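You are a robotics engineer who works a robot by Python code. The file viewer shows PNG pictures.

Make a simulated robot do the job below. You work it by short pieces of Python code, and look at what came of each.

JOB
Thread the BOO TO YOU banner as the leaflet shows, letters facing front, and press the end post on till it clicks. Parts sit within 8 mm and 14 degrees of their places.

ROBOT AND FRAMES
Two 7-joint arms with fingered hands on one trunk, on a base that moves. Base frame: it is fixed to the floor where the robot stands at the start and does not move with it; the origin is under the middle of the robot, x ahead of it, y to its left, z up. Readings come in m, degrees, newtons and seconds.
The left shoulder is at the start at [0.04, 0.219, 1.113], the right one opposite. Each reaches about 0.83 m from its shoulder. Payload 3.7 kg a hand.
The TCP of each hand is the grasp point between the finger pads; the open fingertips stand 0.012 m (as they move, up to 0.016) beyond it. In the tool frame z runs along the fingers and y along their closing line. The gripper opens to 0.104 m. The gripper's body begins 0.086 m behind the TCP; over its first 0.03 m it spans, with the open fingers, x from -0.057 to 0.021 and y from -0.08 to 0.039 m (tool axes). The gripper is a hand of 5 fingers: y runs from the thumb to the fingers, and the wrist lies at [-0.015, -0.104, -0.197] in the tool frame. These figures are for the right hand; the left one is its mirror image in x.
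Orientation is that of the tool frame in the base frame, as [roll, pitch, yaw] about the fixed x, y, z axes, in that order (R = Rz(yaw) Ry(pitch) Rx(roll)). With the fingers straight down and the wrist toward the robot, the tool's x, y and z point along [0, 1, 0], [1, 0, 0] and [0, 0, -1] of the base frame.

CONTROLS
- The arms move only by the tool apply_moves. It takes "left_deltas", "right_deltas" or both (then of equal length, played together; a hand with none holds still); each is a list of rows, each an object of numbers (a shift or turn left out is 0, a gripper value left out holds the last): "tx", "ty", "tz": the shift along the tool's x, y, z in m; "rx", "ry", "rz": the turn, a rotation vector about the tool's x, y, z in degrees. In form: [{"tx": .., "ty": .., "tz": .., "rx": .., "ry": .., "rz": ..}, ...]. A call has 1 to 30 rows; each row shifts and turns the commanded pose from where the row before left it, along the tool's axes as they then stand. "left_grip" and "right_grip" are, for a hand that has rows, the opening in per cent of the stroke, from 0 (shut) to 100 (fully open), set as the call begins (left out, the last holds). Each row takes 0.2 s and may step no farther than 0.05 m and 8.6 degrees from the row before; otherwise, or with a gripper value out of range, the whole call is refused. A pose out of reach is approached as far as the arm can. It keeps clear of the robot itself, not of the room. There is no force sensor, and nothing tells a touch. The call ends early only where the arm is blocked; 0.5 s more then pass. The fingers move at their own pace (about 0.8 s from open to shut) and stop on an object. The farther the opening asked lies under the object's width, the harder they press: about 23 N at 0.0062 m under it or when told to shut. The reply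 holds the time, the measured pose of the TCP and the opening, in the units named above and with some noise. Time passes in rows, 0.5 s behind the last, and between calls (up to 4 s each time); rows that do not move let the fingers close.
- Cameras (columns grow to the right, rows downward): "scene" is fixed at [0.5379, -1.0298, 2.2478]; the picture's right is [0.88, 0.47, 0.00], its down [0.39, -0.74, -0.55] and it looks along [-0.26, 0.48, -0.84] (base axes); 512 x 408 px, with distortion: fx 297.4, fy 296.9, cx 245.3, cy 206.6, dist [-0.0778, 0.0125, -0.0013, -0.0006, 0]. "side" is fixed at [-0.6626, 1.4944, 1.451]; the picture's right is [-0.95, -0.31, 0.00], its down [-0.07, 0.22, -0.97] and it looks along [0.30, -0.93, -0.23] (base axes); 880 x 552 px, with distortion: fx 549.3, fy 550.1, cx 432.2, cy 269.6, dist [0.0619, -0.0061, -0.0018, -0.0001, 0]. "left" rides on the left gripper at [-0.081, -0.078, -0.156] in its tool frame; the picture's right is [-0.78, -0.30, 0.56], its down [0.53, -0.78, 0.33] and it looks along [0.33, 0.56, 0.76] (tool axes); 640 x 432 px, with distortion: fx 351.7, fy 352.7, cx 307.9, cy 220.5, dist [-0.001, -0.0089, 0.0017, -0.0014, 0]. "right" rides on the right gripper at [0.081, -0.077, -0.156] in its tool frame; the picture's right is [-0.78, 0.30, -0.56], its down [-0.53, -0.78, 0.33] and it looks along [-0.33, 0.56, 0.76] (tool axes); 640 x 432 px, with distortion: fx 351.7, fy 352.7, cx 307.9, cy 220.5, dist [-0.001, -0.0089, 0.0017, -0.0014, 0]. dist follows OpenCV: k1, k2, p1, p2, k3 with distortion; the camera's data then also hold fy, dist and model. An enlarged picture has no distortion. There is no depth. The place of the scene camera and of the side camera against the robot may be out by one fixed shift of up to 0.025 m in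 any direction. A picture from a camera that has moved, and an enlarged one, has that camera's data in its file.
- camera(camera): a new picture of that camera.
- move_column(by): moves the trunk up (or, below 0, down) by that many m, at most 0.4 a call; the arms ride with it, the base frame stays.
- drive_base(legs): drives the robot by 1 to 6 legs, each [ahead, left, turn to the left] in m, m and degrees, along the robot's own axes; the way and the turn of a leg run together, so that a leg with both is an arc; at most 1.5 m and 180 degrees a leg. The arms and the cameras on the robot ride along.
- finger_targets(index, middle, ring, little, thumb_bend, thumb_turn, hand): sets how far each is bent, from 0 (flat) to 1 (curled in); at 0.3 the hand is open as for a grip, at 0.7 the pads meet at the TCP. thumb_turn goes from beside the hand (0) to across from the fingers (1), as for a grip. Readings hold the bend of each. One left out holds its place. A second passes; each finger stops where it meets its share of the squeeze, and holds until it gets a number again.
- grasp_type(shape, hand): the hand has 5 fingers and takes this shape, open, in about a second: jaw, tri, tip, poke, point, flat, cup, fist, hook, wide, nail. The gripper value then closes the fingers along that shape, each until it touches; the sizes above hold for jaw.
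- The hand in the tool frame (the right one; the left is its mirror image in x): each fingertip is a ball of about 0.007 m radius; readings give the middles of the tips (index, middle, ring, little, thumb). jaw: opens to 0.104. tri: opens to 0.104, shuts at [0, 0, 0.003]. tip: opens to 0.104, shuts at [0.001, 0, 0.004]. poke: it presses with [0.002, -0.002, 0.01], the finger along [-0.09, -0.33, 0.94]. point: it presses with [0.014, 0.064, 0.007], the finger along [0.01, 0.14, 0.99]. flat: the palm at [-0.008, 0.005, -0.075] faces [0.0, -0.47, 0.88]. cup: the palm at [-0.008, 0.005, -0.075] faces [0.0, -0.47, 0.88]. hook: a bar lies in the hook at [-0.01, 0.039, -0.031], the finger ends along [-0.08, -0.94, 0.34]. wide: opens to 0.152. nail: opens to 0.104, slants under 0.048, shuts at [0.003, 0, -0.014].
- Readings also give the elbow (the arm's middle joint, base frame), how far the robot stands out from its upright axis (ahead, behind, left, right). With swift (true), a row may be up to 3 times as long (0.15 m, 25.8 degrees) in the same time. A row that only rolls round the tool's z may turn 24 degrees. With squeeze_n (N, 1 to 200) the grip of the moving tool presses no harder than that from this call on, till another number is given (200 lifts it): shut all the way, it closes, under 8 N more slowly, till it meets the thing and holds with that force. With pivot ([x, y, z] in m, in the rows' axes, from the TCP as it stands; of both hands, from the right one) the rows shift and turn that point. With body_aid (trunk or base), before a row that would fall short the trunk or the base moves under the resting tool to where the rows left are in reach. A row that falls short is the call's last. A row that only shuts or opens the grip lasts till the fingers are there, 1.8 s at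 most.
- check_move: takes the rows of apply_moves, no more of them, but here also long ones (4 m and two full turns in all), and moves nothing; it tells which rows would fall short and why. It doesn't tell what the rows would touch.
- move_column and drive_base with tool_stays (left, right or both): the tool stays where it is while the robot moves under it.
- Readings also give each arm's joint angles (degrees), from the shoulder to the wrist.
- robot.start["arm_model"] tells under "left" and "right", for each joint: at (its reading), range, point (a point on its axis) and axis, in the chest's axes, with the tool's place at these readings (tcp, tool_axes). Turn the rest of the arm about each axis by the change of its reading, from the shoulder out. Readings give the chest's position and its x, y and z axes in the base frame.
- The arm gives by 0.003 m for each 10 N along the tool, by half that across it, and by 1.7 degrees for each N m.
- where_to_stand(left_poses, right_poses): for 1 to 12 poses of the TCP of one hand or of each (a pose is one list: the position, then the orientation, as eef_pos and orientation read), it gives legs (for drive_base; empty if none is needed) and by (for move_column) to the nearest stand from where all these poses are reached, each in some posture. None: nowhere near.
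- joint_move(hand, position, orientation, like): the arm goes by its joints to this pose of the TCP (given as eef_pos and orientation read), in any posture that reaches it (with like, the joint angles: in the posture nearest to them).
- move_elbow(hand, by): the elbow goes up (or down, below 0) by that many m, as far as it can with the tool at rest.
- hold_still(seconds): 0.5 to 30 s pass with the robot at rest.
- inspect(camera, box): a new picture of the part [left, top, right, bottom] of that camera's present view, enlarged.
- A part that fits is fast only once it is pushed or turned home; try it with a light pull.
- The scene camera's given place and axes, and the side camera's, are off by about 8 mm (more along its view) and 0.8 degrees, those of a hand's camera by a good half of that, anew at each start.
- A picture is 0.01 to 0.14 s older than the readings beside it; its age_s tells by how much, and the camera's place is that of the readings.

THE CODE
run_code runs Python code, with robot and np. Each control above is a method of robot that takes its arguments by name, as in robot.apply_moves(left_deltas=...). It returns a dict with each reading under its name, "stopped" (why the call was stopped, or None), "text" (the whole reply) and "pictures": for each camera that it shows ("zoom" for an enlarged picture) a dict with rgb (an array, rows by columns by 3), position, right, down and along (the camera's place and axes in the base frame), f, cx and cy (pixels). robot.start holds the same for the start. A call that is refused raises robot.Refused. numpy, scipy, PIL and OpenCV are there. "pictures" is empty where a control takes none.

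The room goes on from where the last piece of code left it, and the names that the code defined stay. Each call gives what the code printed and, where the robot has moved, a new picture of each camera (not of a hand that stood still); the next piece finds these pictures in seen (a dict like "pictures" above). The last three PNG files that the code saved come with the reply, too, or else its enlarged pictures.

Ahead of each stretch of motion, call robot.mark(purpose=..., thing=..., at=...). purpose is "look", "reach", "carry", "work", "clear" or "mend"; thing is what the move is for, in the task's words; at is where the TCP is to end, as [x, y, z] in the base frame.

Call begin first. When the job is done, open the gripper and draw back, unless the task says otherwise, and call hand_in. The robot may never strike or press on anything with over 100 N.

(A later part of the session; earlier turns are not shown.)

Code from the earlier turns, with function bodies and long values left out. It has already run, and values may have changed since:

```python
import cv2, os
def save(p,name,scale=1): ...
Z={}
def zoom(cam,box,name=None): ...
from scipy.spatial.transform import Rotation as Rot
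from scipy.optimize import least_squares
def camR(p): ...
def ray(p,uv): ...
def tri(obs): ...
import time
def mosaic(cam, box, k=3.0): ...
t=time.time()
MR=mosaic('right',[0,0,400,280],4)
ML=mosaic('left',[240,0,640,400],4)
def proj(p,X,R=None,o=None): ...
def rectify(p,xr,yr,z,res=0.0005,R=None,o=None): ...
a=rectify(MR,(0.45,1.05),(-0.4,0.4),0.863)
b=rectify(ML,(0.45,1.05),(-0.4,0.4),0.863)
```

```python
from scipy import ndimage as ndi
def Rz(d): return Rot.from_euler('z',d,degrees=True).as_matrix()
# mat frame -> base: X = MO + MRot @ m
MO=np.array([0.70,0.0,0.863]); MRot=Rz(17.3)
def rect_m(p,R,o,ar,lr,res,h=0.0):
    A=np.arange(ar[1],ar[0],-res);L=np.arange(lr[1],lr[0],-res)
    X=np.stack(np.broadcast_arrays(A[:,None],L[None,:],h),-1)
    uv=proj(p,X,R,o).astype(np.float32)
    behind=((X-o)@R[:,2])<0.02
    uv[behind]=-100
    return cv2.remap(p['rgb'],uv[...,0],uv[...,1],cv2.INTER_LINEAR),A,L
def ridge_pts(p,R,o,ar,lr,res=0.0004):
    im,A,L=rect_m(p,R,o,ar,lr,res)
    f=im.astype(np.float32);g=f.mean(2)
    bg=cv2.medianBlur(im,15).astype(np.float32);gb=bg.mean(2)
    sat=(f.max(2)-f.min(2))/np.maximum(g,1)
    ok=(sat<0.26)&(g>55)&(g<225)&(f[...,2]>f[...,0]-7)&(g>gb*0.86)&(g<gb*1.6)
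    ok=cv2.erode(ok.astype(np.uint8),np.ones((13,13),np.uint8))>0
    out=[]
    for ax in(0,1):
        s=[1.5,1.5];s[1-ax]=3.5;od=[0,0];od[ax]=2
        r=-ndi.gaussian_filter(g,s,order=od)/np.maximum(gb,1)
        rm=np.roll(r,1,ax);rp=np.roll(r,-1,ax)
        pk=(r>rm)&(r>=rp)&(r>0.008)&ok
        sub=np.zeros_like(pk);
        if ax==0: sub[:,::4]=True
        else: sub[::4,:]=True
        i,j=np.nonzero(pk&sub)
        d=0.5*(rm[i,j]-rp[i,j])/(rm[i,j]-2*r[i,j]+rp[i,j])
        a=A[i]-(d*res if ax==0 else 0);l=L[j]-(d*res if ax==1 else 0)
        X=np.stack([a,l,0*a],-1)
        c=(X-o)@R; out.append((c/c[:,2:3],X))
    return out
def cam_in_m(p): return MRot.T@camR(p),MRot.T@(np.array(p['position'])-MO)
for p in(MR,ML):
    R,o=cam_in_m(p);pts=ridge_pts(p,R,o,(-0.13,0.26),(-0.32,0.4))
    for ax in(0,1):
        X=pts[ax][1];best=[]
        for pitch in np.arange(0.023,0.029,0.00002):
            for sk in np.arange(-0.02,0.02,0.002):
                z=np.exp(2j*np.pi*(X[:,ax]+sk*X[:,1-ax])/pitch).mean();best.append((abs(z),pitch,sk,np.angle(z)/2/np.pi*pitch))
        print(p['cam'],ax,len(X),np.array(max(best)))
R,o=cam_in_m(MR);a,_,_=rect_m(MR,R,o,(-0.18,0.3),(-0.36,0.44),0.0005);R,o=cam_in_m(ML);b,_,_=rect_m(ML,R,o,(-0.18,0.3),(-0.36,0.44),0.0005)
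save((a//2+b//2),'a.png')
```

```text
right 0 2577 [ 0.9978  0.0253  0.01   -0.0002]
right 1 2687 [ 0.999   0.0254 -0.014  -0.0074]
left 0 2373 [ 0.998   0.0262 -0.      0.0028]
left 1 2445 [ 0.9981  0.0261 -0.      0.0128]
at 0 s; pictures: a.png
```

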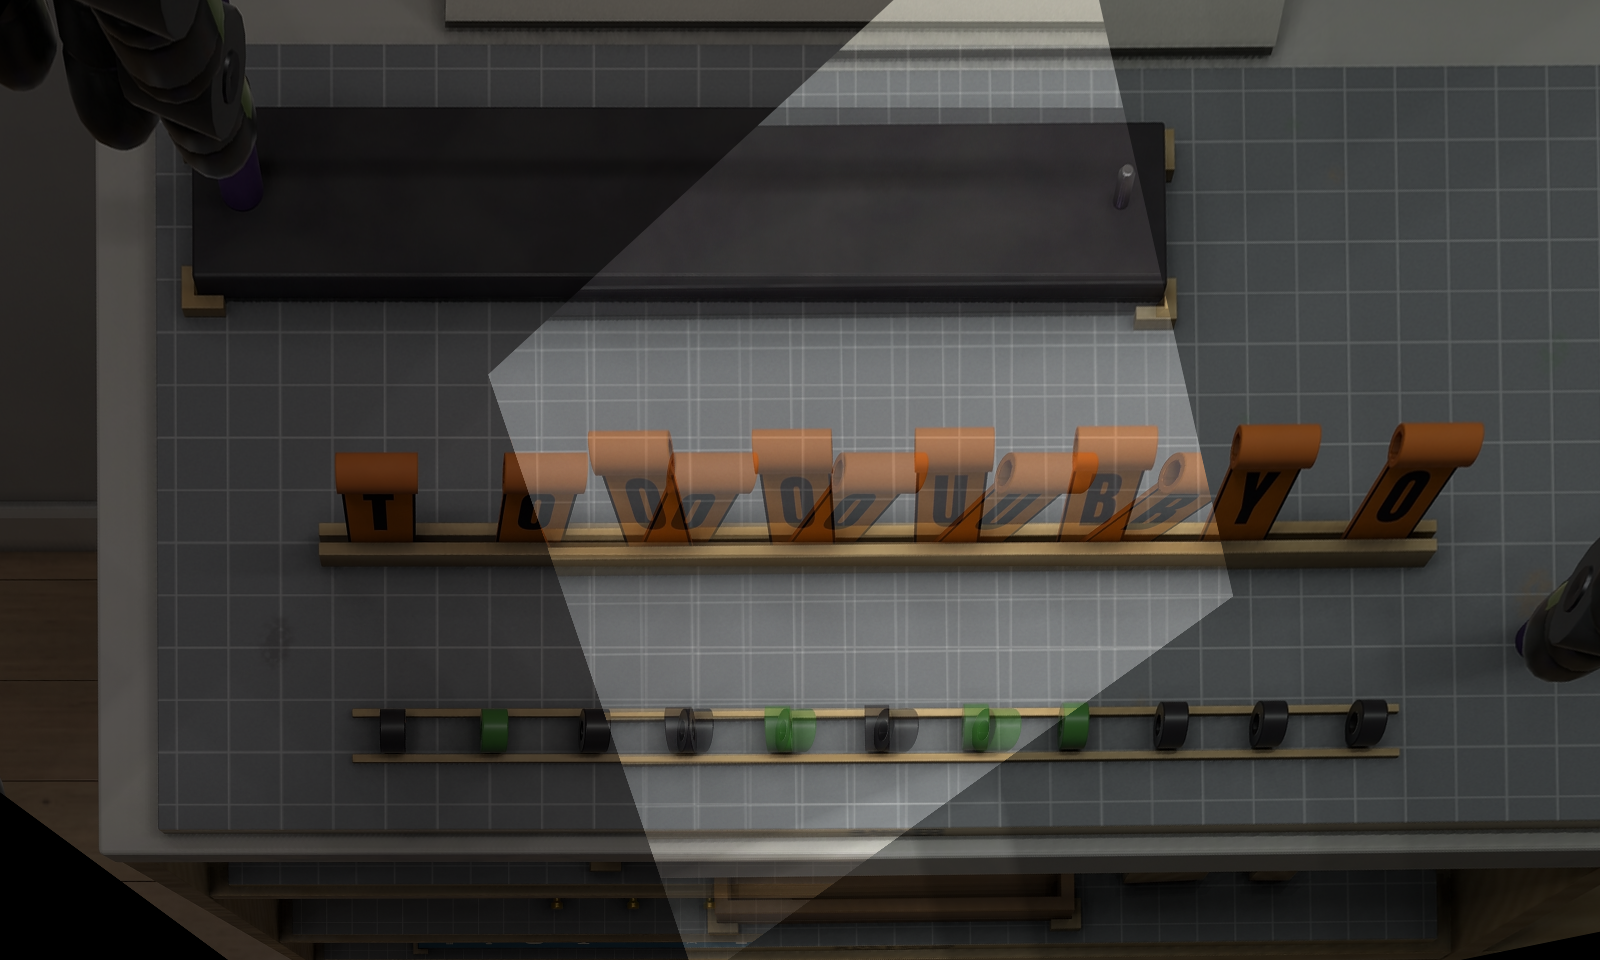

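```python
P=0.0257
def fit_grid(p,R,o,ar=(-0.13,0.26),lr=(-0.40,0.40),iters=3,free_f=False,verbose=True,res=0.0004):
    for it in range(iters):
        pts=ridge_pts(p,R,o,ar,lr,res)
        C=np.vstack([pts[0][0],pts[1][0]]);ax=np.r_[np.zeros(len(pts[0][0]),int),np.ones(len(pts[1][0]),int)]
        X=np.vstack([pts[0][1],pts[1][1]]);v=X[np.arange(len(X)),ax];tgt=np.round(v/P)*P
        def resid(x):
            Rn=R@Rot.from_rotvec(x[:3]).as_matrix();on=o+x[3:6]
            Cc=C.copy()
            if free_f: Cc[:,:2]*=1+x[6]
            d=Cc@Rn.T;Y=on+d*(-on[2]/d[:,2:3])
            return (Y[np.arange(len(Y)),ax]-tgt)
        x=np.zeros(7 if free_f else 6)
        for fs in([0.002,0.0005,0.0001] if it==0 else [0.0003,0.0001]):
            x=least_squares(resid,x,loss='cauchy',f_scale=fs,x_scale=0.001).x
        r=resid(x)
        if free_f: print('df',x[6],np.median(abs(r))); return
        R=R@Rot.from_rotvec(x[:3]).as_matrix();o=o+x[3:6]
    if verbose: print('grid n',len(r),'med %.3f mm'%(np.median(abs(r))*1000),'inl %.2f'%np.mean(abs(r)<0.0003))
    return R,o
R,o=cam_in_m(MR);o=(o-np.array([-0.0002,-0.0074,0]))*P/0.02535
Rd=Rz(np.degrees(0.012)).T;R=Rd@R;o=Rd@o
RR0,oR0=fit_grid(MR,R,o)
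R,o=cam_in_m(ML);o=(o-np.array([0.0028,-0.0133,0]))*P/0.02615
RL0,oL0=fit_grid(ML,R,o)
fit_grid(MR,RR0,oR0,free_f=True);fit_grid(ML,RL0,oL0,free_f=True)
print(oR0,oL0,np.linalg.norm(oR0-oL0),np.linalg.norm(MR['position']-ML['position']))
for p,R,o in((MR,RR0,oR0),(ML,RL0,oL0)):
    Q=camR(p)@R.T;print(Rot.from_matrix(Q).as_euler('xyz',degrees=True),p['position']-Rz(17.3)@o)
a,_,_=rect_m(MR,RR0,oR0,(-0.18,0.3),(-0.36,0.44),0.0005);b,_,_=rect_m(ML,RL0,oL0,(-0.18,0.3),(-0.36,0.44),0.0005)
save((a//2+b//2),'a.png')
```

```text
grid n 6093 med 0.025 mm inl 1.00
grid n 5071 med 0.020 mm inl 1.00
df -0.0002609845328445843 2.454510345711869e-05
df -8.341351410458572e-06 2.0456235117816135e-05
[-0.3468  0.0104  0.5021] [-0.2155  0.2411  0.467 ] 0.2677196669042145 0.26488542806277576
[ 0.254   0.1375 18.0695] [ 0.7088 -0.0123  0.8585]
[ 0.1484 -0.4538 17.4007] [ 0.699  -0.0121  0.8688]
at 0 s; pictures: a.png
```

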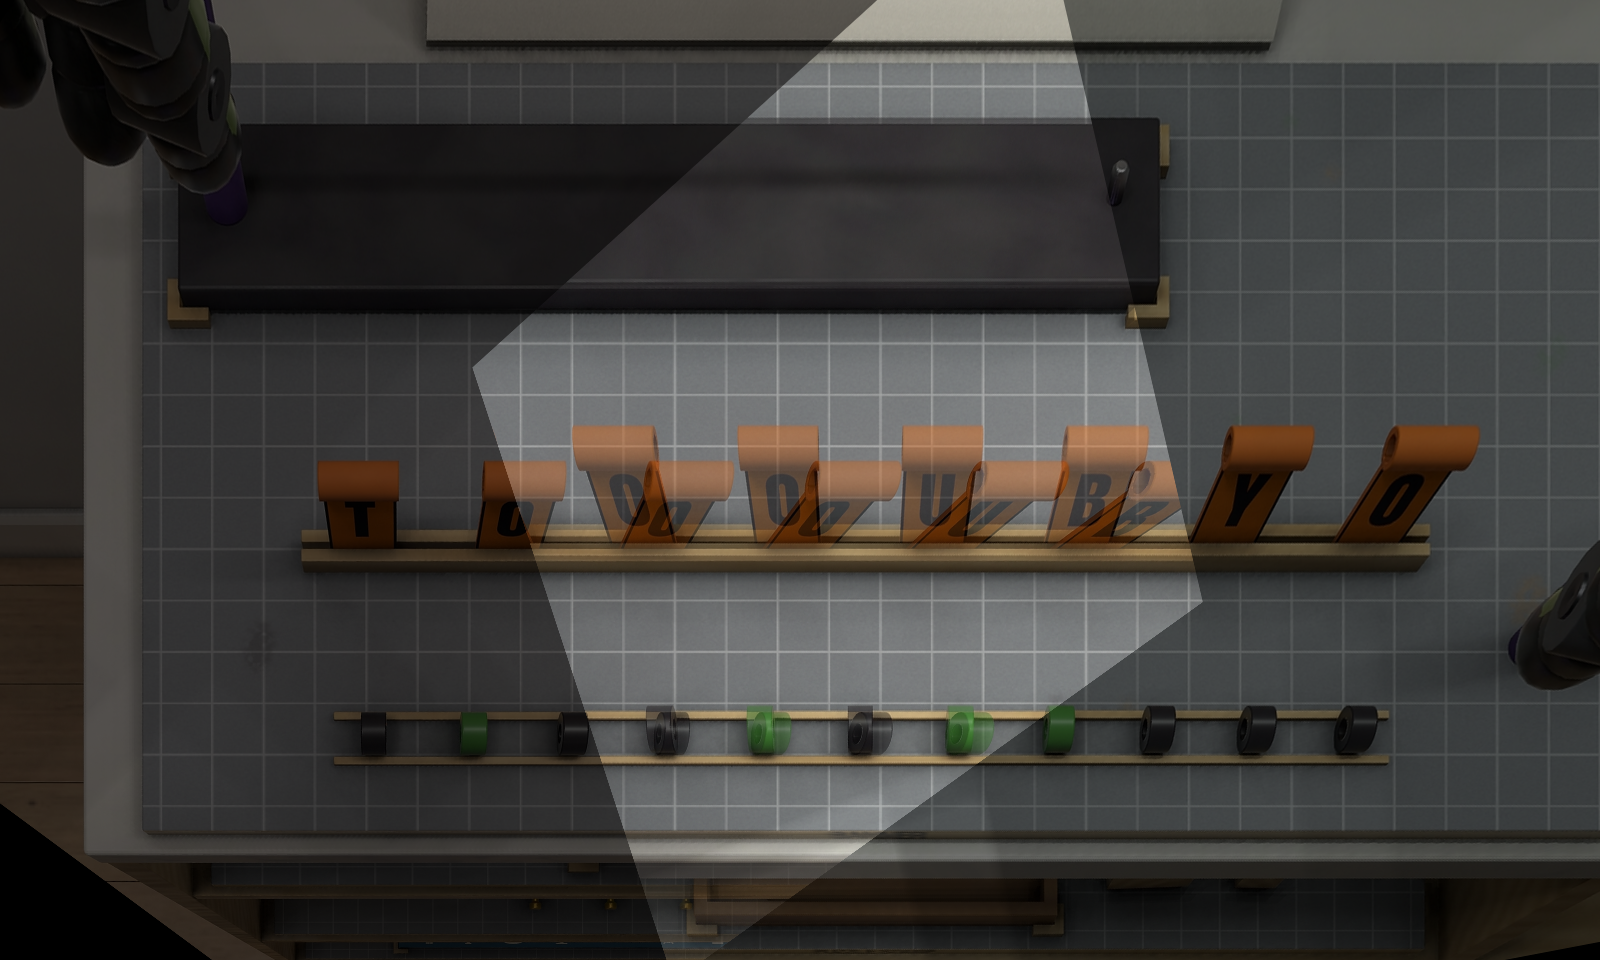

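```python
MO=np.array([0.704,-0.0122,0.8635]); MRot=Rz(17.7)
MS=mosaic('scene',[325,150,445,300],6); MD=mosaic('side',[30,270,270,375],6)
R,o=cam_in_m(MS);a,_,_=rect_m(MS,R,o,(-0.18,0.3),(-0.42,0.44),0.0006)
R,o=cam_in_m(MD);b,_,_=rect_m(MD,R,o,(-0.18,0.3),(-0.42,0.44),0.0006)
c,_,_=rect_m(MR,RR0,oR0,(-0.18,0.3),(-0.42,0.44),0.0006);d,_,_=rect_m(ML,RL0,oL0,(-0.18,0.3),(-0.42,0.44),0.0006)
save(a,'a.png');save(b,'b.png');save(np.maximum(c,d),'c.png')
```

```text
at 0 s; pictures: a.png, b.png, c.png
```

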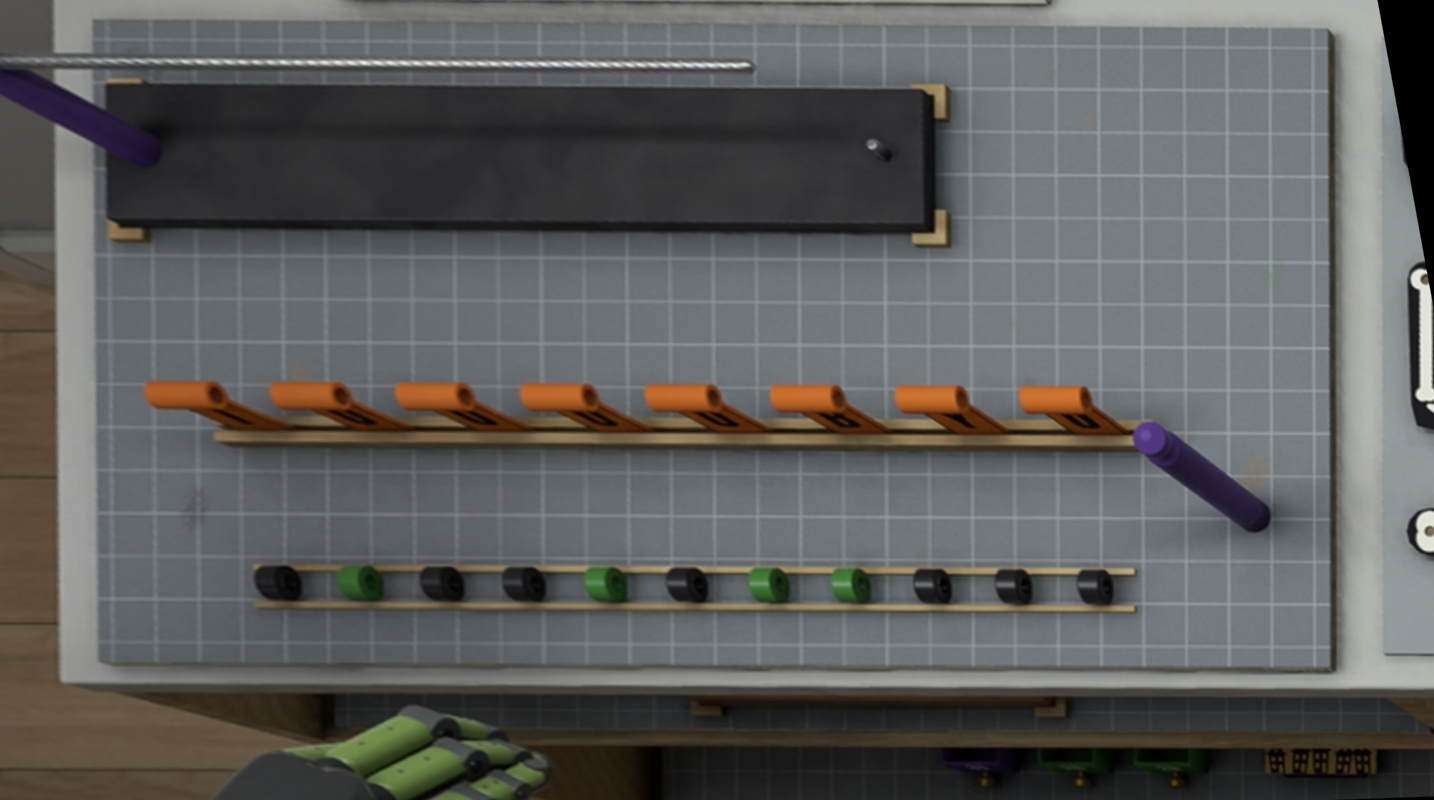

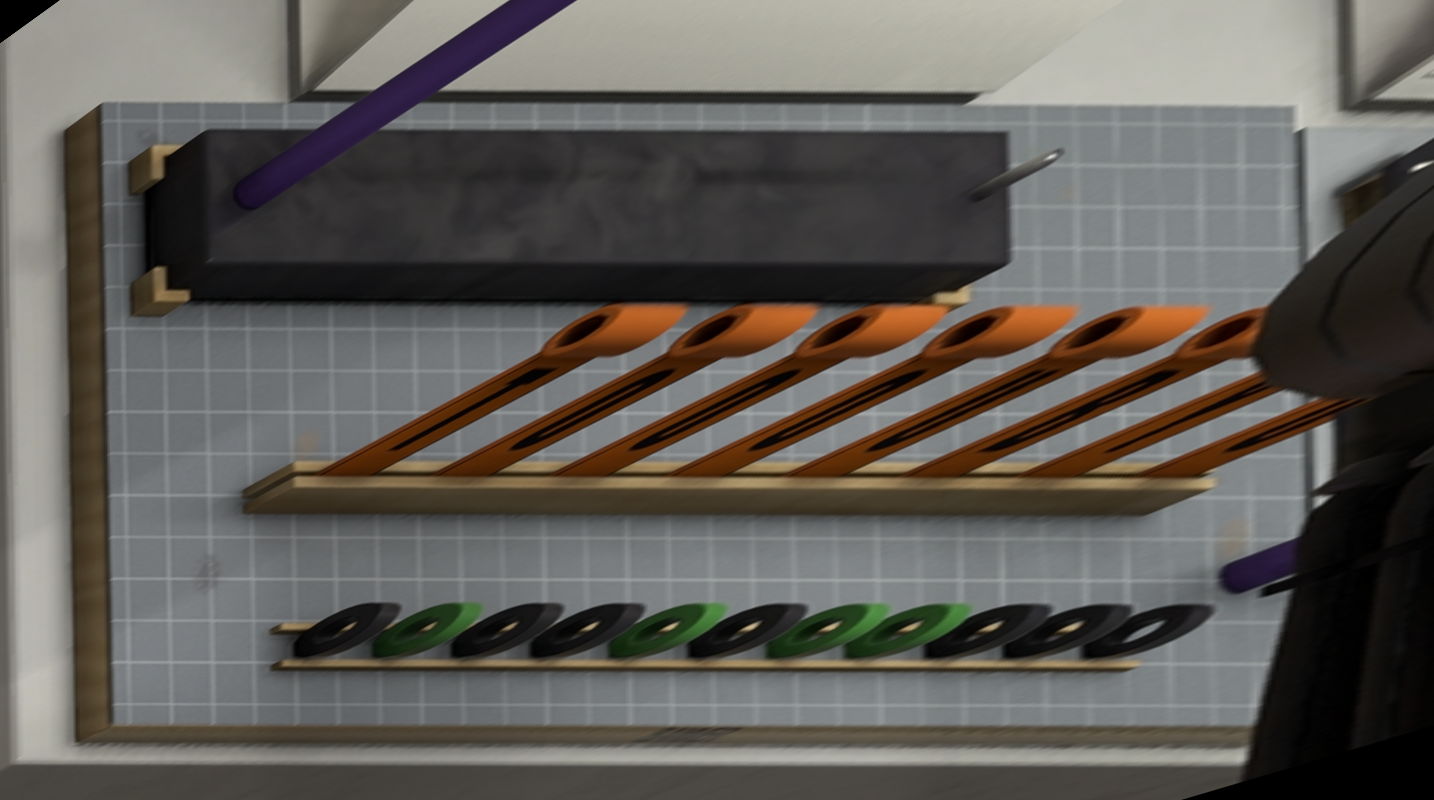

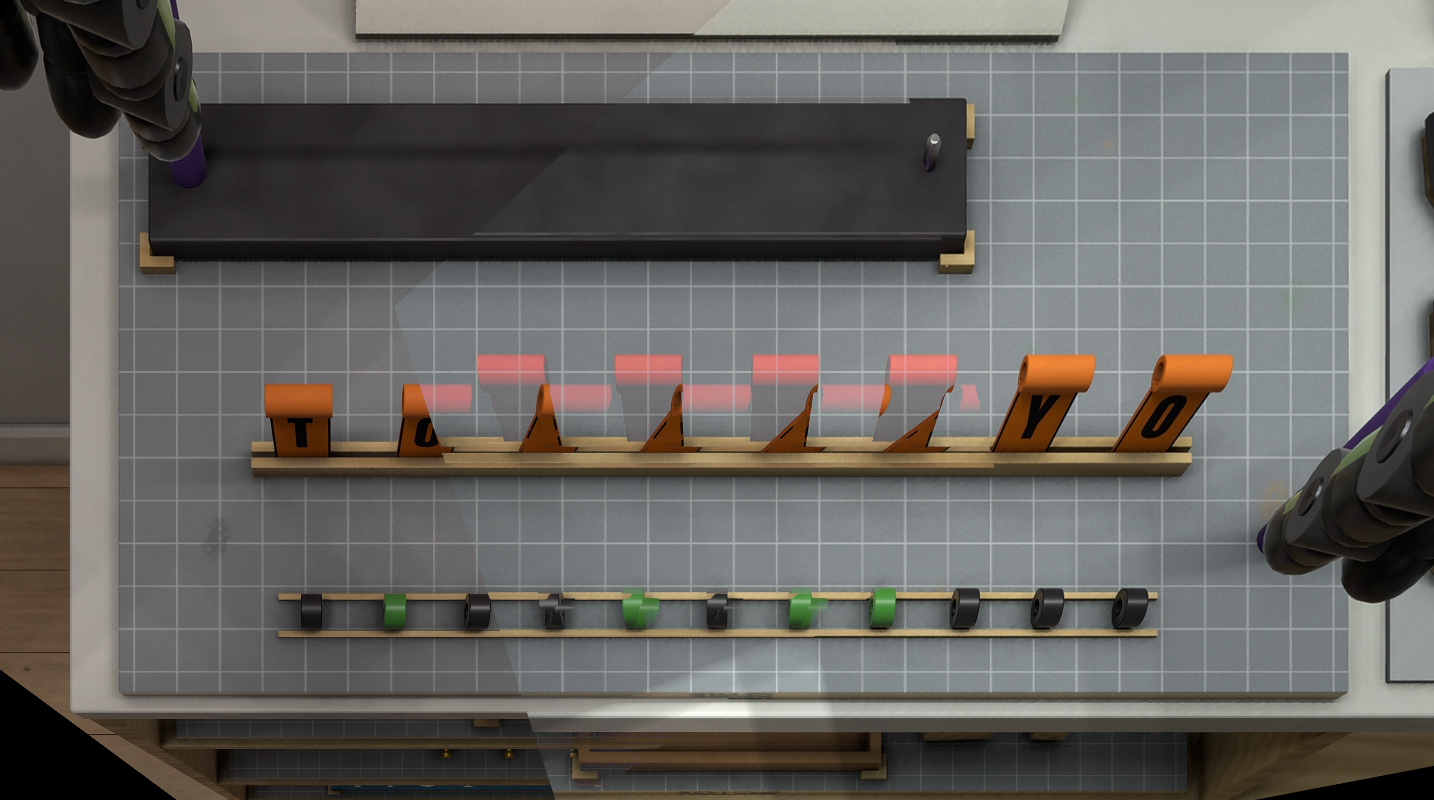

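```python
def px2m(u,v): return np.array([0.3-v*0.0006,0.44-u*0.0006,0])
true_c=[px2m(119,52.5),px2m(1348,52.5),px2m(1348,691.5),px2m(119,691.5)]
print(true_c)
def init_from_corners(p,pxs,idx):
    R,o=cam_in_m(p);uv=proj(p,np.array([px2m(*q) for q in pxs]),R,o);T=np.array(true_c)[idx]
    def r(x): return np.r_[(proj(p,T,R@Rot.from_rotvec(x[:3]).as_matrix(),o+x[3:])-uv).ravel(),x[:3]/0.015,x[3:]/0.02]
    x=least_squares(r,np.zeros(6),x_scale=0.01).x;print(r(x))
    return R@Rot.from_rotvec(x[:3]).as_matrix(),o+x[3:]
R,o=init_from_corners(MS,[(93,19),(1327,29),(1331,667),(98,660)],[0,1,2,3])
RS,oS=fit_grid(MS,R,o,lr=(-0.36,0.36),res=0.0006)
R,o=init_from_corners(MD,[(103,102),(1294,106),(113,725)],[0,1,3])
RD,oD=fit_grid(MD,R,o,lr=(-0.36,0.36),res=0.0006)
print(oS,cam_in_m(MS)[1],oD,cam_in_m(MD)[1],np.linalg.norm(oS-oD),np.linalg.norm(MS['position']-MD['position']))
for p,R,o in((MS,RS,oS),(MD,RD,oD)):
    Q=camR(p)@R.T;print(Rot.from_matrix(Q).as_euler('xyz',degrees=True))
a,_,_=rect_m(MS,RS,oS,(-0.18,0.3),(-0.42,0.44),0.0006);b,_,_=rect_m(MD,RD,oD,(-0.18,0.3),(-0.42,0.44),0.0006)
save(a//2+b//2,'a.png');save(MS,'MS.png');save(MD,'MD.png')
```

```text
[array([0.2685, 0.3686, 0.    ]), array([ 0.2685, -0.3688,  0.    ]), array([-0.1149, -0.3688,  0.    ]), array([-0.1149,  0.3686,  0.    ])]
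[-0.1064 -0.1885  0.0577  0.7918  0.2905 -0.8015 -0.3374  0.1451 -0.6031 -0.8406  0.388  -0.0157 -0.0282  1.1319]
grid n 5522 med 0.058 mm inl 0.96
[-0.0781  0.0351  0.1037 -0.0583 -0.0056  0.011   0.2193  0.094   0.3837  0.4962  1.1667  0.0231]
grid n 3091 med 0.057 mm inl 0.92
[-0.4665 -0.9212  1.4051] [-0.4676 -0.9189  1.3843] [-0.8358  1.875   0.5872] [-0.8439  1.8508  0.5875] 2.936773146831245 2.906488625472324
[ 0.5719 -0.7202 17.5871]
[ 0.185   0.3596 17.8376]
at 0 s; pictures: a.png, MS.png, MD.png
```

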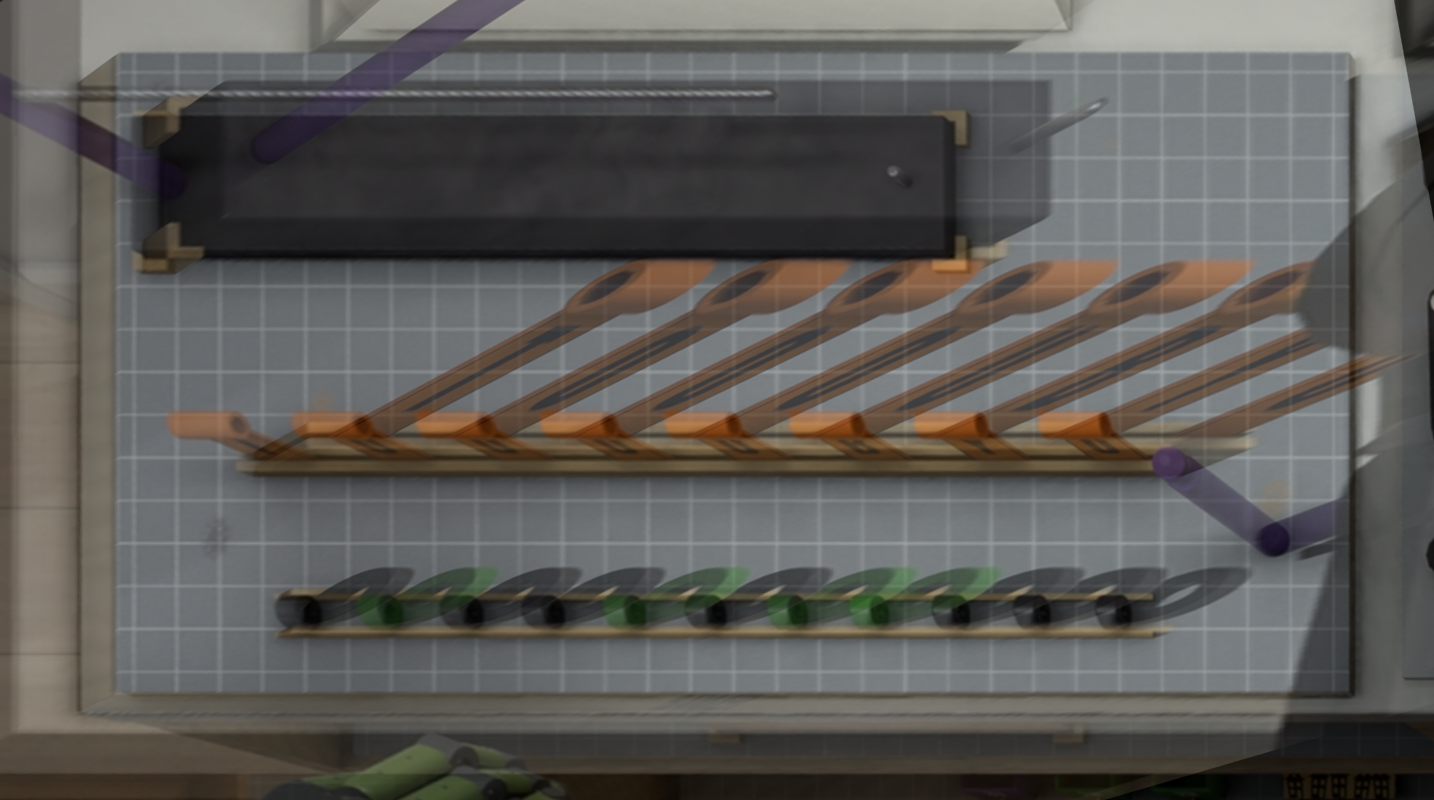

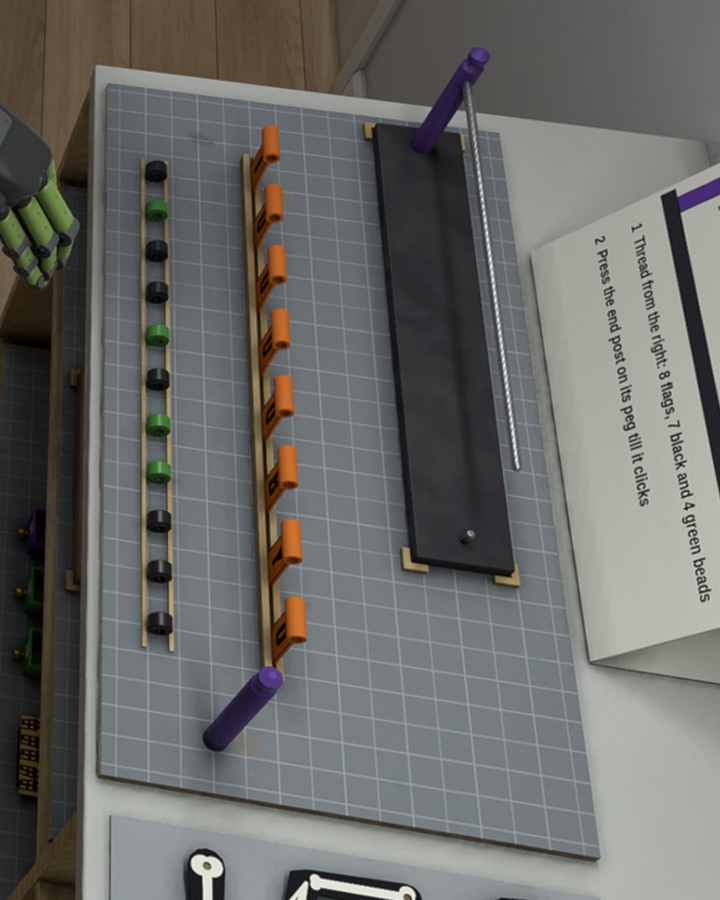

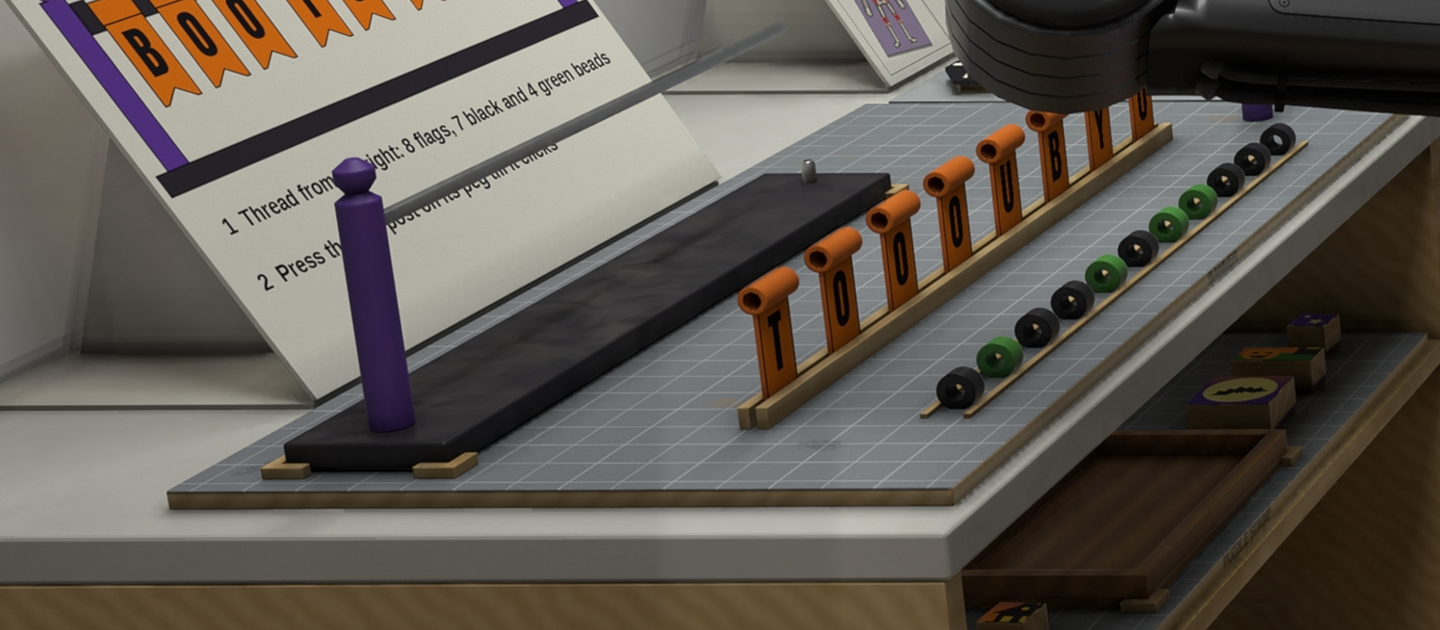

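```python
s=0.0254/P; P=0.0254
oR0=oR0*s;oL0=oL0*s;oS=oS*s;oD=oD*s
def posed(p,R,o):
    q=dict(p);q['right'],q['down'],q['along']=R[:,0],R[:,1],R[:,2];q['position']=np.array(o);return q
VR,VL,VS,VD=posed(MR,RR0,oR0),posed(ML,RL0,oL0),posed(MS,RS,oS),posed(MD,RD,oD)
def onplane(v,uv,ax,val):
    o,d=ray(v,uv);return o+d*(val-o[ax])/d[ax]
print('peg',tri([(VR,(922,254)),(VS,(471,534)),(VD,(808,160))]))
print('tip',tri([(VR,(981,89)),(VS,(517.5,469)),(VD,(783,27))]))
print('rod root',tri([(VS,(467,84)),(VD,(384,218))]))
print('lpost top',tri([(VS,(480,55)),(VD,(352,158))]))
print('post foot',onplane(VS,(214,741),2,0),onplane(VD,(1258,118),2,0))
print('bead4',tri([(VR,(139,528)),(VL,(1149,767)),(VS,(157,293))]))
print('flag3',tri([(VR,(205,187)),(VL,(848,563)),(VS,(277,264))]))
def basis(ax):
    ax=ax/np.linalg.norm(ax);t=np.array([0,0,1.]) if abs(ax[2])<0.9 else np.array([1.,0,0])
    e1=np.cross(ax,t);e1/=np.linalg.norm(e1);return ax,e1,np.cross(ax,e1)
def cyl_curves(v,c,ax,r,w,rh=None,n=24,ends=True):
    # visible outline of a cylinder: list of 3D polylines
    ax,e1,e2=basis(ax);o=v['position'];d=o-c;sg=np.sign(d@ax);dp=d-(d@ax)*ax;D=np.linalg.norm(dp)
    ph=np.arctan2(dp@e2,dp@e1);al=np.arccos(min(1,r/D))
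    circ=lambda cc,rr,t:cc+rr*(np.cos(t)[:,None]*e1+np.sin(t)[:,None]*e2)
    out=[]
    for s_ in(-1,1):
        q=circ(c,r,np.array([ph+s_*al]));out.append(q+np.linspace(-.42,.42,n//2)[:,None]*w*ax)
    if ends:
        out.append(circ(c-sg*ax*w/2,r,ph+np.linspace(-al,al,n)*0.9))
        if abs(d@ax)>w/2: out.append(circ(c+sg*ax*w/2,r,ph+np.pi+np.linspace(-1,1,n)*(np.pi-al)*0.9))
        else: out.append(circ(c+sg*ax*w/2,r,ph+np.linspace(-al,al,n)*0.9))
        if rh: out.append(circ(c+sg*ax*w/2,rh,np.linspace(0,2*np.pi,n)))
    return out
def edge_search(v,uv,nr,rng):
    if 'fl' not in v: v['fl']=cv2.GaussianBlur(np.sqrt(v['rgb'].astype(np.float32)+4)*16,(0,0),0.9)
    t=np.arange(-rng-1,rng+1.01,0.5);pp=(uv[:,None,:]+t[None,:,None]*nr[:,None,:]).astype(np.float32)
    S=cv2.remap(v['fl'],pp[...,0],pp[...,1],cv2.INTER_CUBIC,borderMode=cv2.BORDER_REPLICATE)
    G=np.linalg.norm(S[:,2:]-S[:,:-2],axis=2);t=t[1:-1]
    Gw=G*np.exp(-0.5*(t/(rng*0.9))**2);k=np.clip(Gw.argmax(1),1,len(t)-2);i=np.arange(len(k))
    den=G[i,k-1]-2*G[i,k]+G[i,k+1];dd=np.where(den<-1e-6,0.5*(G[i,k-1]-G[i,k+1])/np.minimum(den,-1e-6),0)
    H,W=v['rgb'].shape[:2];ins=(uv[:,0]>3)&(uv[:,0]<W-4)&(uv[:,1]>3)&(uv[:,1]<H-4)
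    return t[k]+np.clip(dd,-1,1)*0.5,np.clip(G[i,k]/12,0,1)*ins
def edge_fit(views,model,x0,rngs=(8,5,3,2),prior=None,fs=0.7):
    x=np.array(x0,float)
    for rng in rngs:
        T=[]
        for v in views:
            cs=[proj(v,c) for c in model(v,x)]
            tg=np.vstack([np.gradient(c,axis=0) for c in cs]);tg/=np.linalg.norm(tg,axis=1,keepdims=True)+1e-9
            nr=np.stack([-tg[:,1],tg[:,0]],1);uv=np.vstack(cs);d,w=edge_search(v,uv,nr,rng);T.append((uv+nr*d[:,None],nr,w))
        def res(x):
            r=[((proj(v,np.vstack(model(v,x)))-q)*nr).sum(1)*w for v,(q,nr,w) in zip(views,T)]
            return np.concatenate(r+([prior(x)] if prior else []))
        x=least_squares(res,x,loss='soft_l1' if rng>4 else 'cauchy',f_scale=fs*max(1,rng/3),x_scale=0.001,diff_step=None).x
    r=res(x);return x,float(np.median(abs(r)))
def draw(v,curves,pad=30,size=400,box=None):
    cs=[proj(v,c) for c in curves];al=np.vstack(cs)
    if box is None:
        lo=al.min(0)-pad;hi=al.max(0)+pad;c=(lo+hi)/2;h=max(hi-lo)/2
    else: c=np.array(box[:2]);h=box[2]
    k=size/(2*h);M=np.array([[k,0,size/2-k*c[0]],[0,k,size/2-k*c[1]]])
    im=cv2.warpAffine(v['rgb'],M,(size,size),flags=cv2.INTER_CUBIC)
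    im=(255*(im/255.)**0.65).astype(np.uint8)
    for q in cs:
        for u in q@M[:,:2].T+M[:,2]: cv2.circle(im,(int(round(u[0]*16)),int(round(u[1]*16))),16,(0,255,255),-1,cv2.LINE_AA,4)
    return im
EL=np.array([0,1.,0])
m=lambda v,x:cyl_curves(v,x[:3],EL,x[3],x[4],x[5] if v is VL else None)
ims=[]
for c0 in([tri([(VR,(317,586)),(VL,(1272,642))])[0],tri([(VR,(621,683)),(VL,(1532,380))])[0]]):
    x,e=edge_fit([VR,VL,VS,VD],m,np.r_[c0,0.011,0.012,0.005],rngs=(5,3,2,2));print(x*1000,e)
    ims.append(np.hstack([draw(v,m(v,x),10) for v in(VR,VL,VS,VD)]))
c0=tri([(VR,(673,389)),(VL,(1191,191))])[0]
x,e=edge_fit([VR,VL,VS,VD],m,np.r_[c0,0.009,0.034,0.005],rngs=(5,3,2,2));print(x*1000,e)
ims.append(np.hstack([draw(v,m(v,x),10) for v in(VR,VL,VS,VD)]))
save(np.vstack(ims),'a.png')
```

```text
peg (array([ 0.1814, -0.112 ,  0.0292]), [0.0009, 0.0007, 0.0006])
tip (array([ 0.1809, -0.0991,  0.1182]), [0.0002, 0.0008, 0.001])
rod root (array([0.1793, 0.3071, 0.1196]), [0.0015, 0.0015])
lpost top (array([0.1813, 0.317 , 0.1513]), [0.0015, 0.0015])
post foot [-0.0242 -0.3214  0.    ] [-0.0244 -0.319   0.    ]
bead4 (array([-0.0686,  0.1058,  0.0086]), [0.0003, 0.0002, 0.0002])
flag3 (array([0.0212, 0.1152, 0.0643]), [0.0004, 0.0003, 0.0003])
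[-69.2112  58.1049   9.2293  10.2076  11.5767   4.3453] 0.5160337472844132
[-68.9654 -38.0379   9.1695   9.9674  11.8063   4.5024] 0.376301858271188
[ 21.2246 -25.0244  63.9055   7.378   33.9639   4.6621] 0.19989875345416763
at 0 s; pictures: a.png
```

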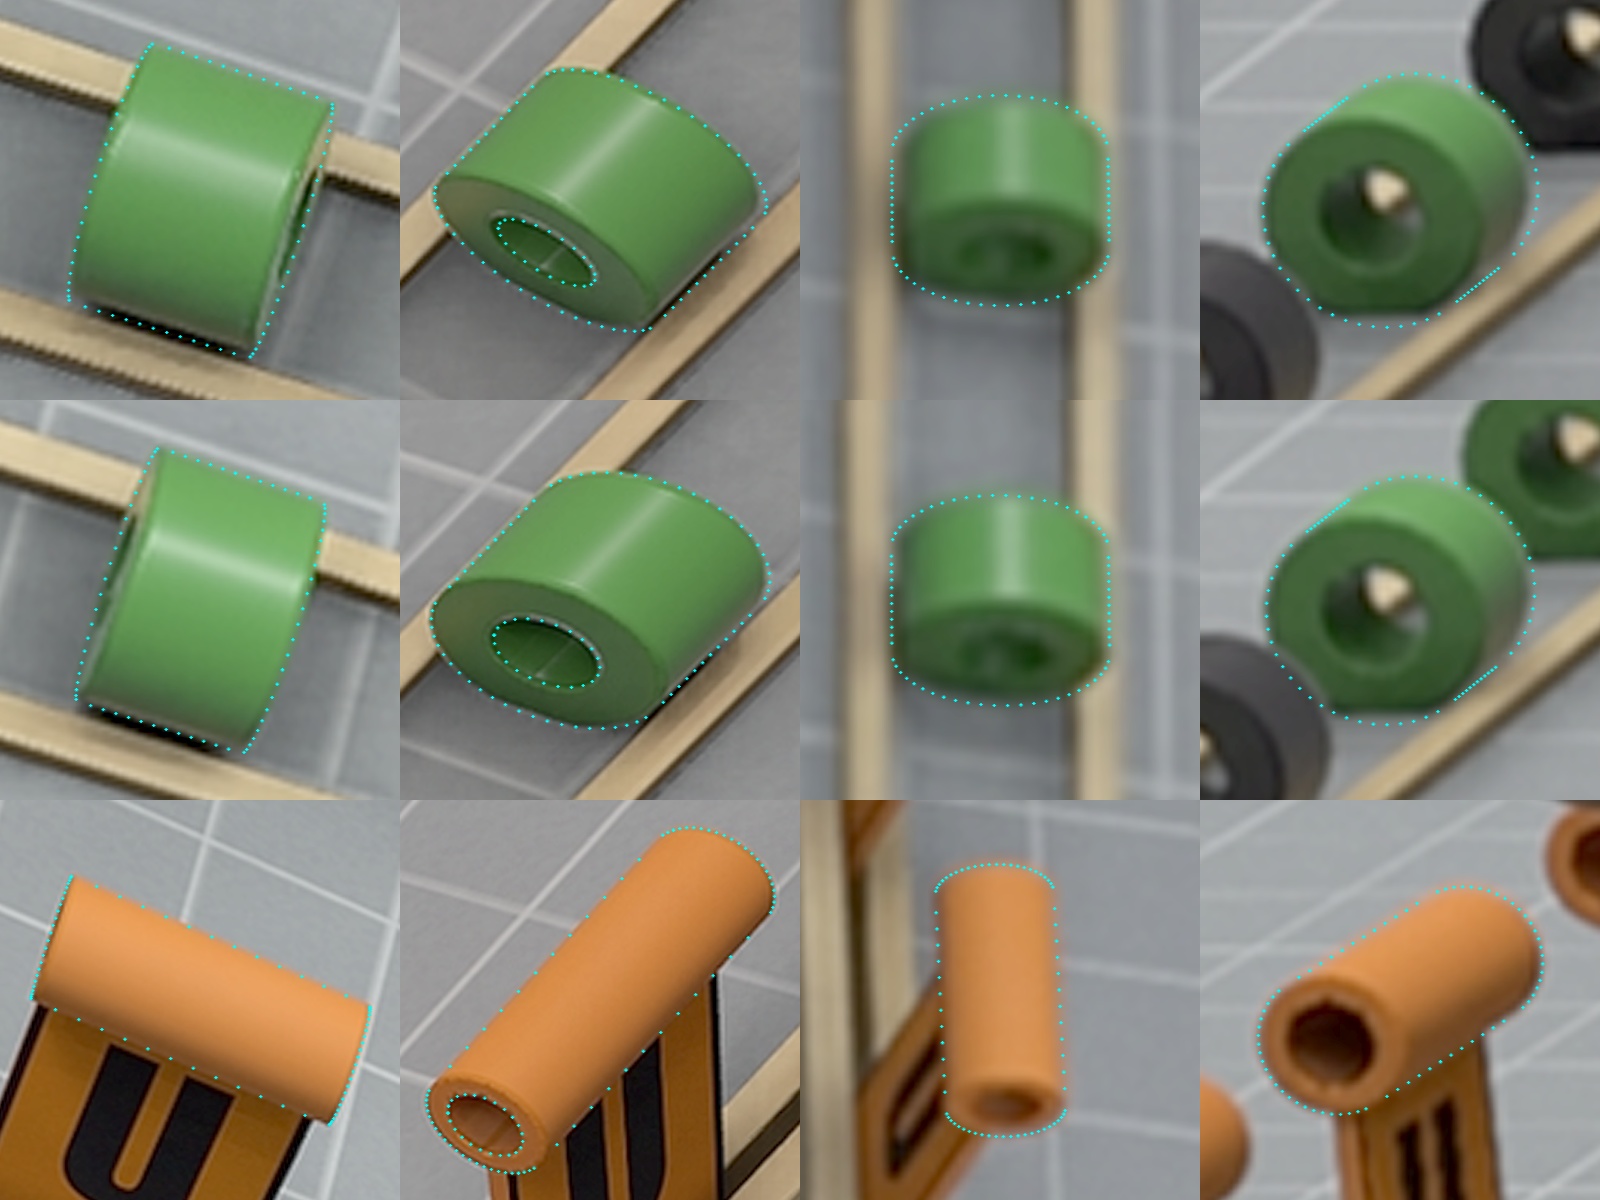

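```python
BE=[];FL=[];ims=[]
def inview(v,c,mg=40):
    u=proj(v,c);H,W=v['rgb'].shape[:2];return mg<u[0]<W-mg and mg<u[1]<H-mg
bs=[(156,171),(156,210),(156,251),(157,293),(157,335),(158,379),(158,425),(158,472),(158,521),(159,571),(160,623)]
for uv in bs:
    c0=onplane(VS,uv,2,0.009);c0[0]=-0.069
    vs=[v for v in(VR,VL) if inview(v,c0)]+[VS]
    m=lambda v,x:cyl_curves(v,np.r_[x[:2],0.009],EL,0.010,0.0118)
    x,e=edge_fit(vs,m,c0[:2],rngs=(6,4,2,2));BE.append(np.r_[x,0.009]);print('bead',x*1000,round(e,2),len(vs));ims.append(draw(vs[0],m(vs[0],x),10,200))
for k in range(8):
    c0=np.array([0.0212,-0.025+(4-k)*0.0701,0.064])
    vs=[v for v in(VR,VL) if inview(v,c0,60)]+[VS]+([VD] if k<5 else [])
    m=lambda v,x:cyl_curves(v,np.r_[x[:2],0.0639],EL,0.0074,0.034)
    x,e=edge_fit(vs,m,c0[:2],rngs=(8,4,2,2));FL.append(np.r_[x,0.0639]);print('flag',x*1000,round(e,2),len(vs));ims.append(draw(vs[0],m(vs[0],x),10,200))
ims+= [ims[0]*0]*2
save(np.vstack([np.hstack(ims[i*7:i*7+7]) for i in range(3)]),'a.png')
# rod
def rodm(v,x):
    p0=np.array([x[0],-0.1,x[1]]);p1=np.array([x[2],0.3,x[3]])
    lr={'right':(-0.093,-0.04),'left':(0.06,0.28),'scene':(-0.09,0.29),'side':(-0.05,0.28)}[v['cam']]
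    c=p0+(p1-p0)*(np.mean(lr)+0.1)/0.4
    return cyl_curves(v,c,p1-p0,x[4],(lr[1]-lr[0])/0.84,n=60,ends=False)
xr,e=edge_fit([VR,VL,VS,VD],rodm,[0.1809,0.1182,0.1809,0.1182,0.003],rngs=(5,3,2,2));print('rod',xr*1000,e)
pz=posed(zoom('right',[215,5,275,45]),RR0,oR0);pz2=posed(zoom('right',[205,45,265,85]),RR0,oR0)
tipc=cyl_curves(pz,np.array([xr[0],-0.099+0.01,xr[1]]),EL,xr[4],0.02)
save(np.hstack([draw(pz,tipc,60,700),draw(pz2,cyl_curves(pz2,np.array([0.181,-0.112,0.021]),np.array([0,0,1.]),0.0035,0.016),60,700)]),'b.png')
```

```text
bead [-69.1739 250.1454] 0.3 2
bead [-69.2268 201.9611] 0.37 2
bead [-68.9645 153.9785] 0.34 2
bead [-68.8454 105.9928] 0.34 3
bead [-68.8166  57.9828] 0.46 3
bead [-69.0518  10.2912] 0.71 3
bead [-68.8334 -38.1212] 0.43 3
bead [-68.8501 -86.0541] 0.37 2
bead [ -68.9106 -134.0473] 0.27 2
bead [ -68.943  -182.0585] 0.38 2
bead [ -68.9331 -230.0941] 0.38 2
flag [ 21.2904 255.058 ] 0.28 3
flag [ 21.2685 185.0166] 0.22 3
flag [ 21.2401 115.0262] 0.19 4
flag [21.2329 44.992 ] 0.2 4
flag [ 21.2104 -25.0181] 0.18 4
flag [ 21.171  -95.0779] 0.25 2
flag [  21.1796 -165.0829] 0.22 2
flag [  21.2302 -235.0796] 0.15 2
rod [180.4526 117.3188 180.7295 117.1553   2.9232] 0.16660847736147744
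at 0 s; pictures: a.png, b.png
```

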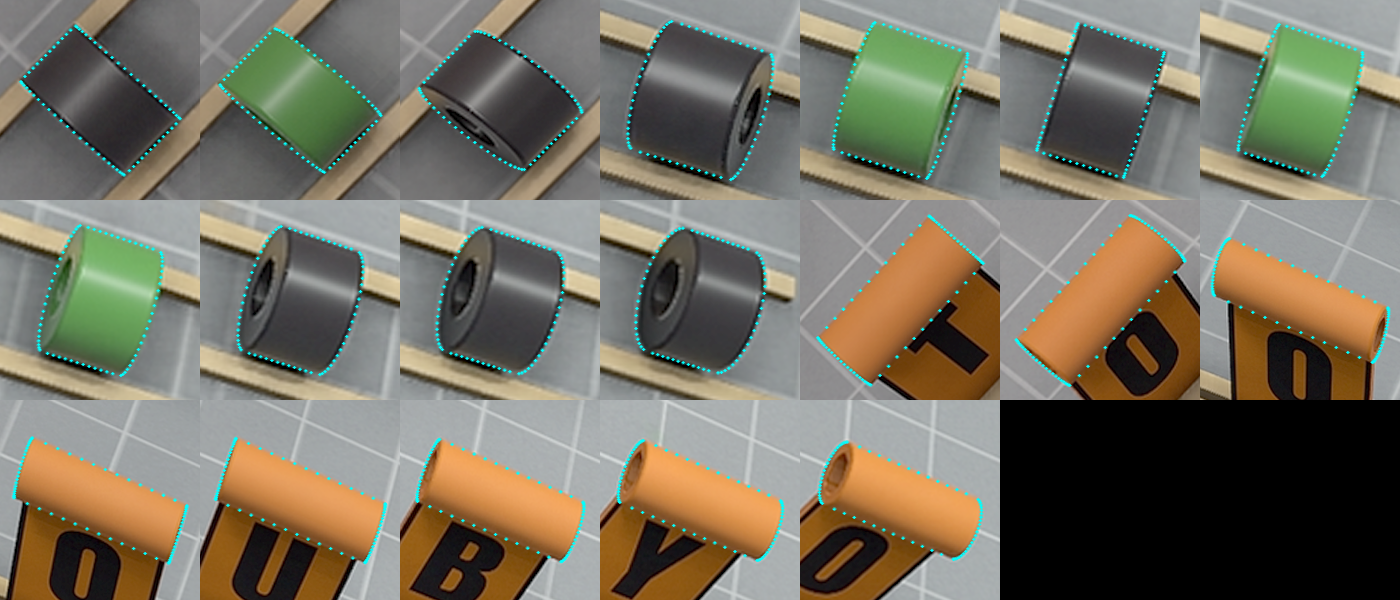

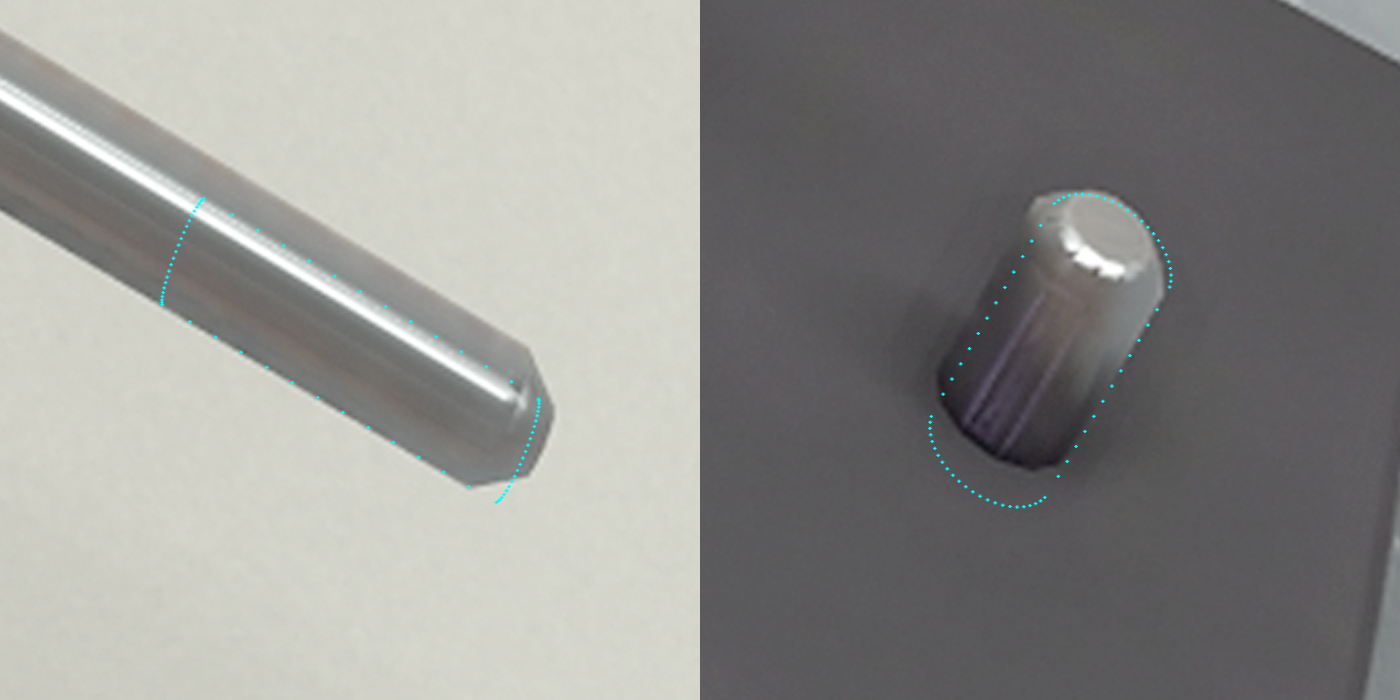

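```python
xr,e=edge_fit([VR,VL,VS,VD],rodm,[0.1812,0.118,0.1812,0.118,0.004],rngs=(2,1.5,1.5,1.5));print('rod',xr*1000,e)
ims=[]
for v,l in((pz,-0.09),(VL,0.2),(VS,-0.09),(VD,-0.085)):
    c=np.array([xr[0],l,xr[1]]);ims.append(draw(v,cyl_curves(v,c,EL,xr[4],0.02,ends=False),30,400))
ph=posed(zoom('left',[555,0,595,27]),RL0,oL0);pb=posed(zoom('left',[595,75,640,110]),RL0,oL0)
m=lambda v,x:cyl_curves(v,np.r_[x[:2],0.0639],EL,x[2],0.034,x[3])
x,e=edge_fit([ph],m,np.r_[FL[5][:2],0.0074,0.0046],rngs=(4,3,2));print(x*1000,e)
i1=draw(ph,m(ph,x),size=800,box=(*proj(ph,FL[5]+[0,0.017,0]),70))
m=lambda v,x:cyl_curves(v,np.r_[x[:2],0.009],EL,x[2],0.012,x[3])
x,e=edge_fit([pb],m,np.r_[BE[6][:2],0.01,0.0046],rngs=(4,3,2));print(x*1000,e)
i2=draw(pb,m(pb,x),10,800)
save(np.vstack([np.hstack(ims),np.hstack([i1,i2])]),'a.png')
```

```text
rod [181.6336 117.6839 181.3491 117.8149   3.8794] 0.08972675177590461
[ 21.0846 -94.9876   7.4505   4.6596] 0.06252909337795007
[-68.9015 -38.1013   9.9341   4.6462] 0.24319313982210466
at 0 s; pictures: a.png
```

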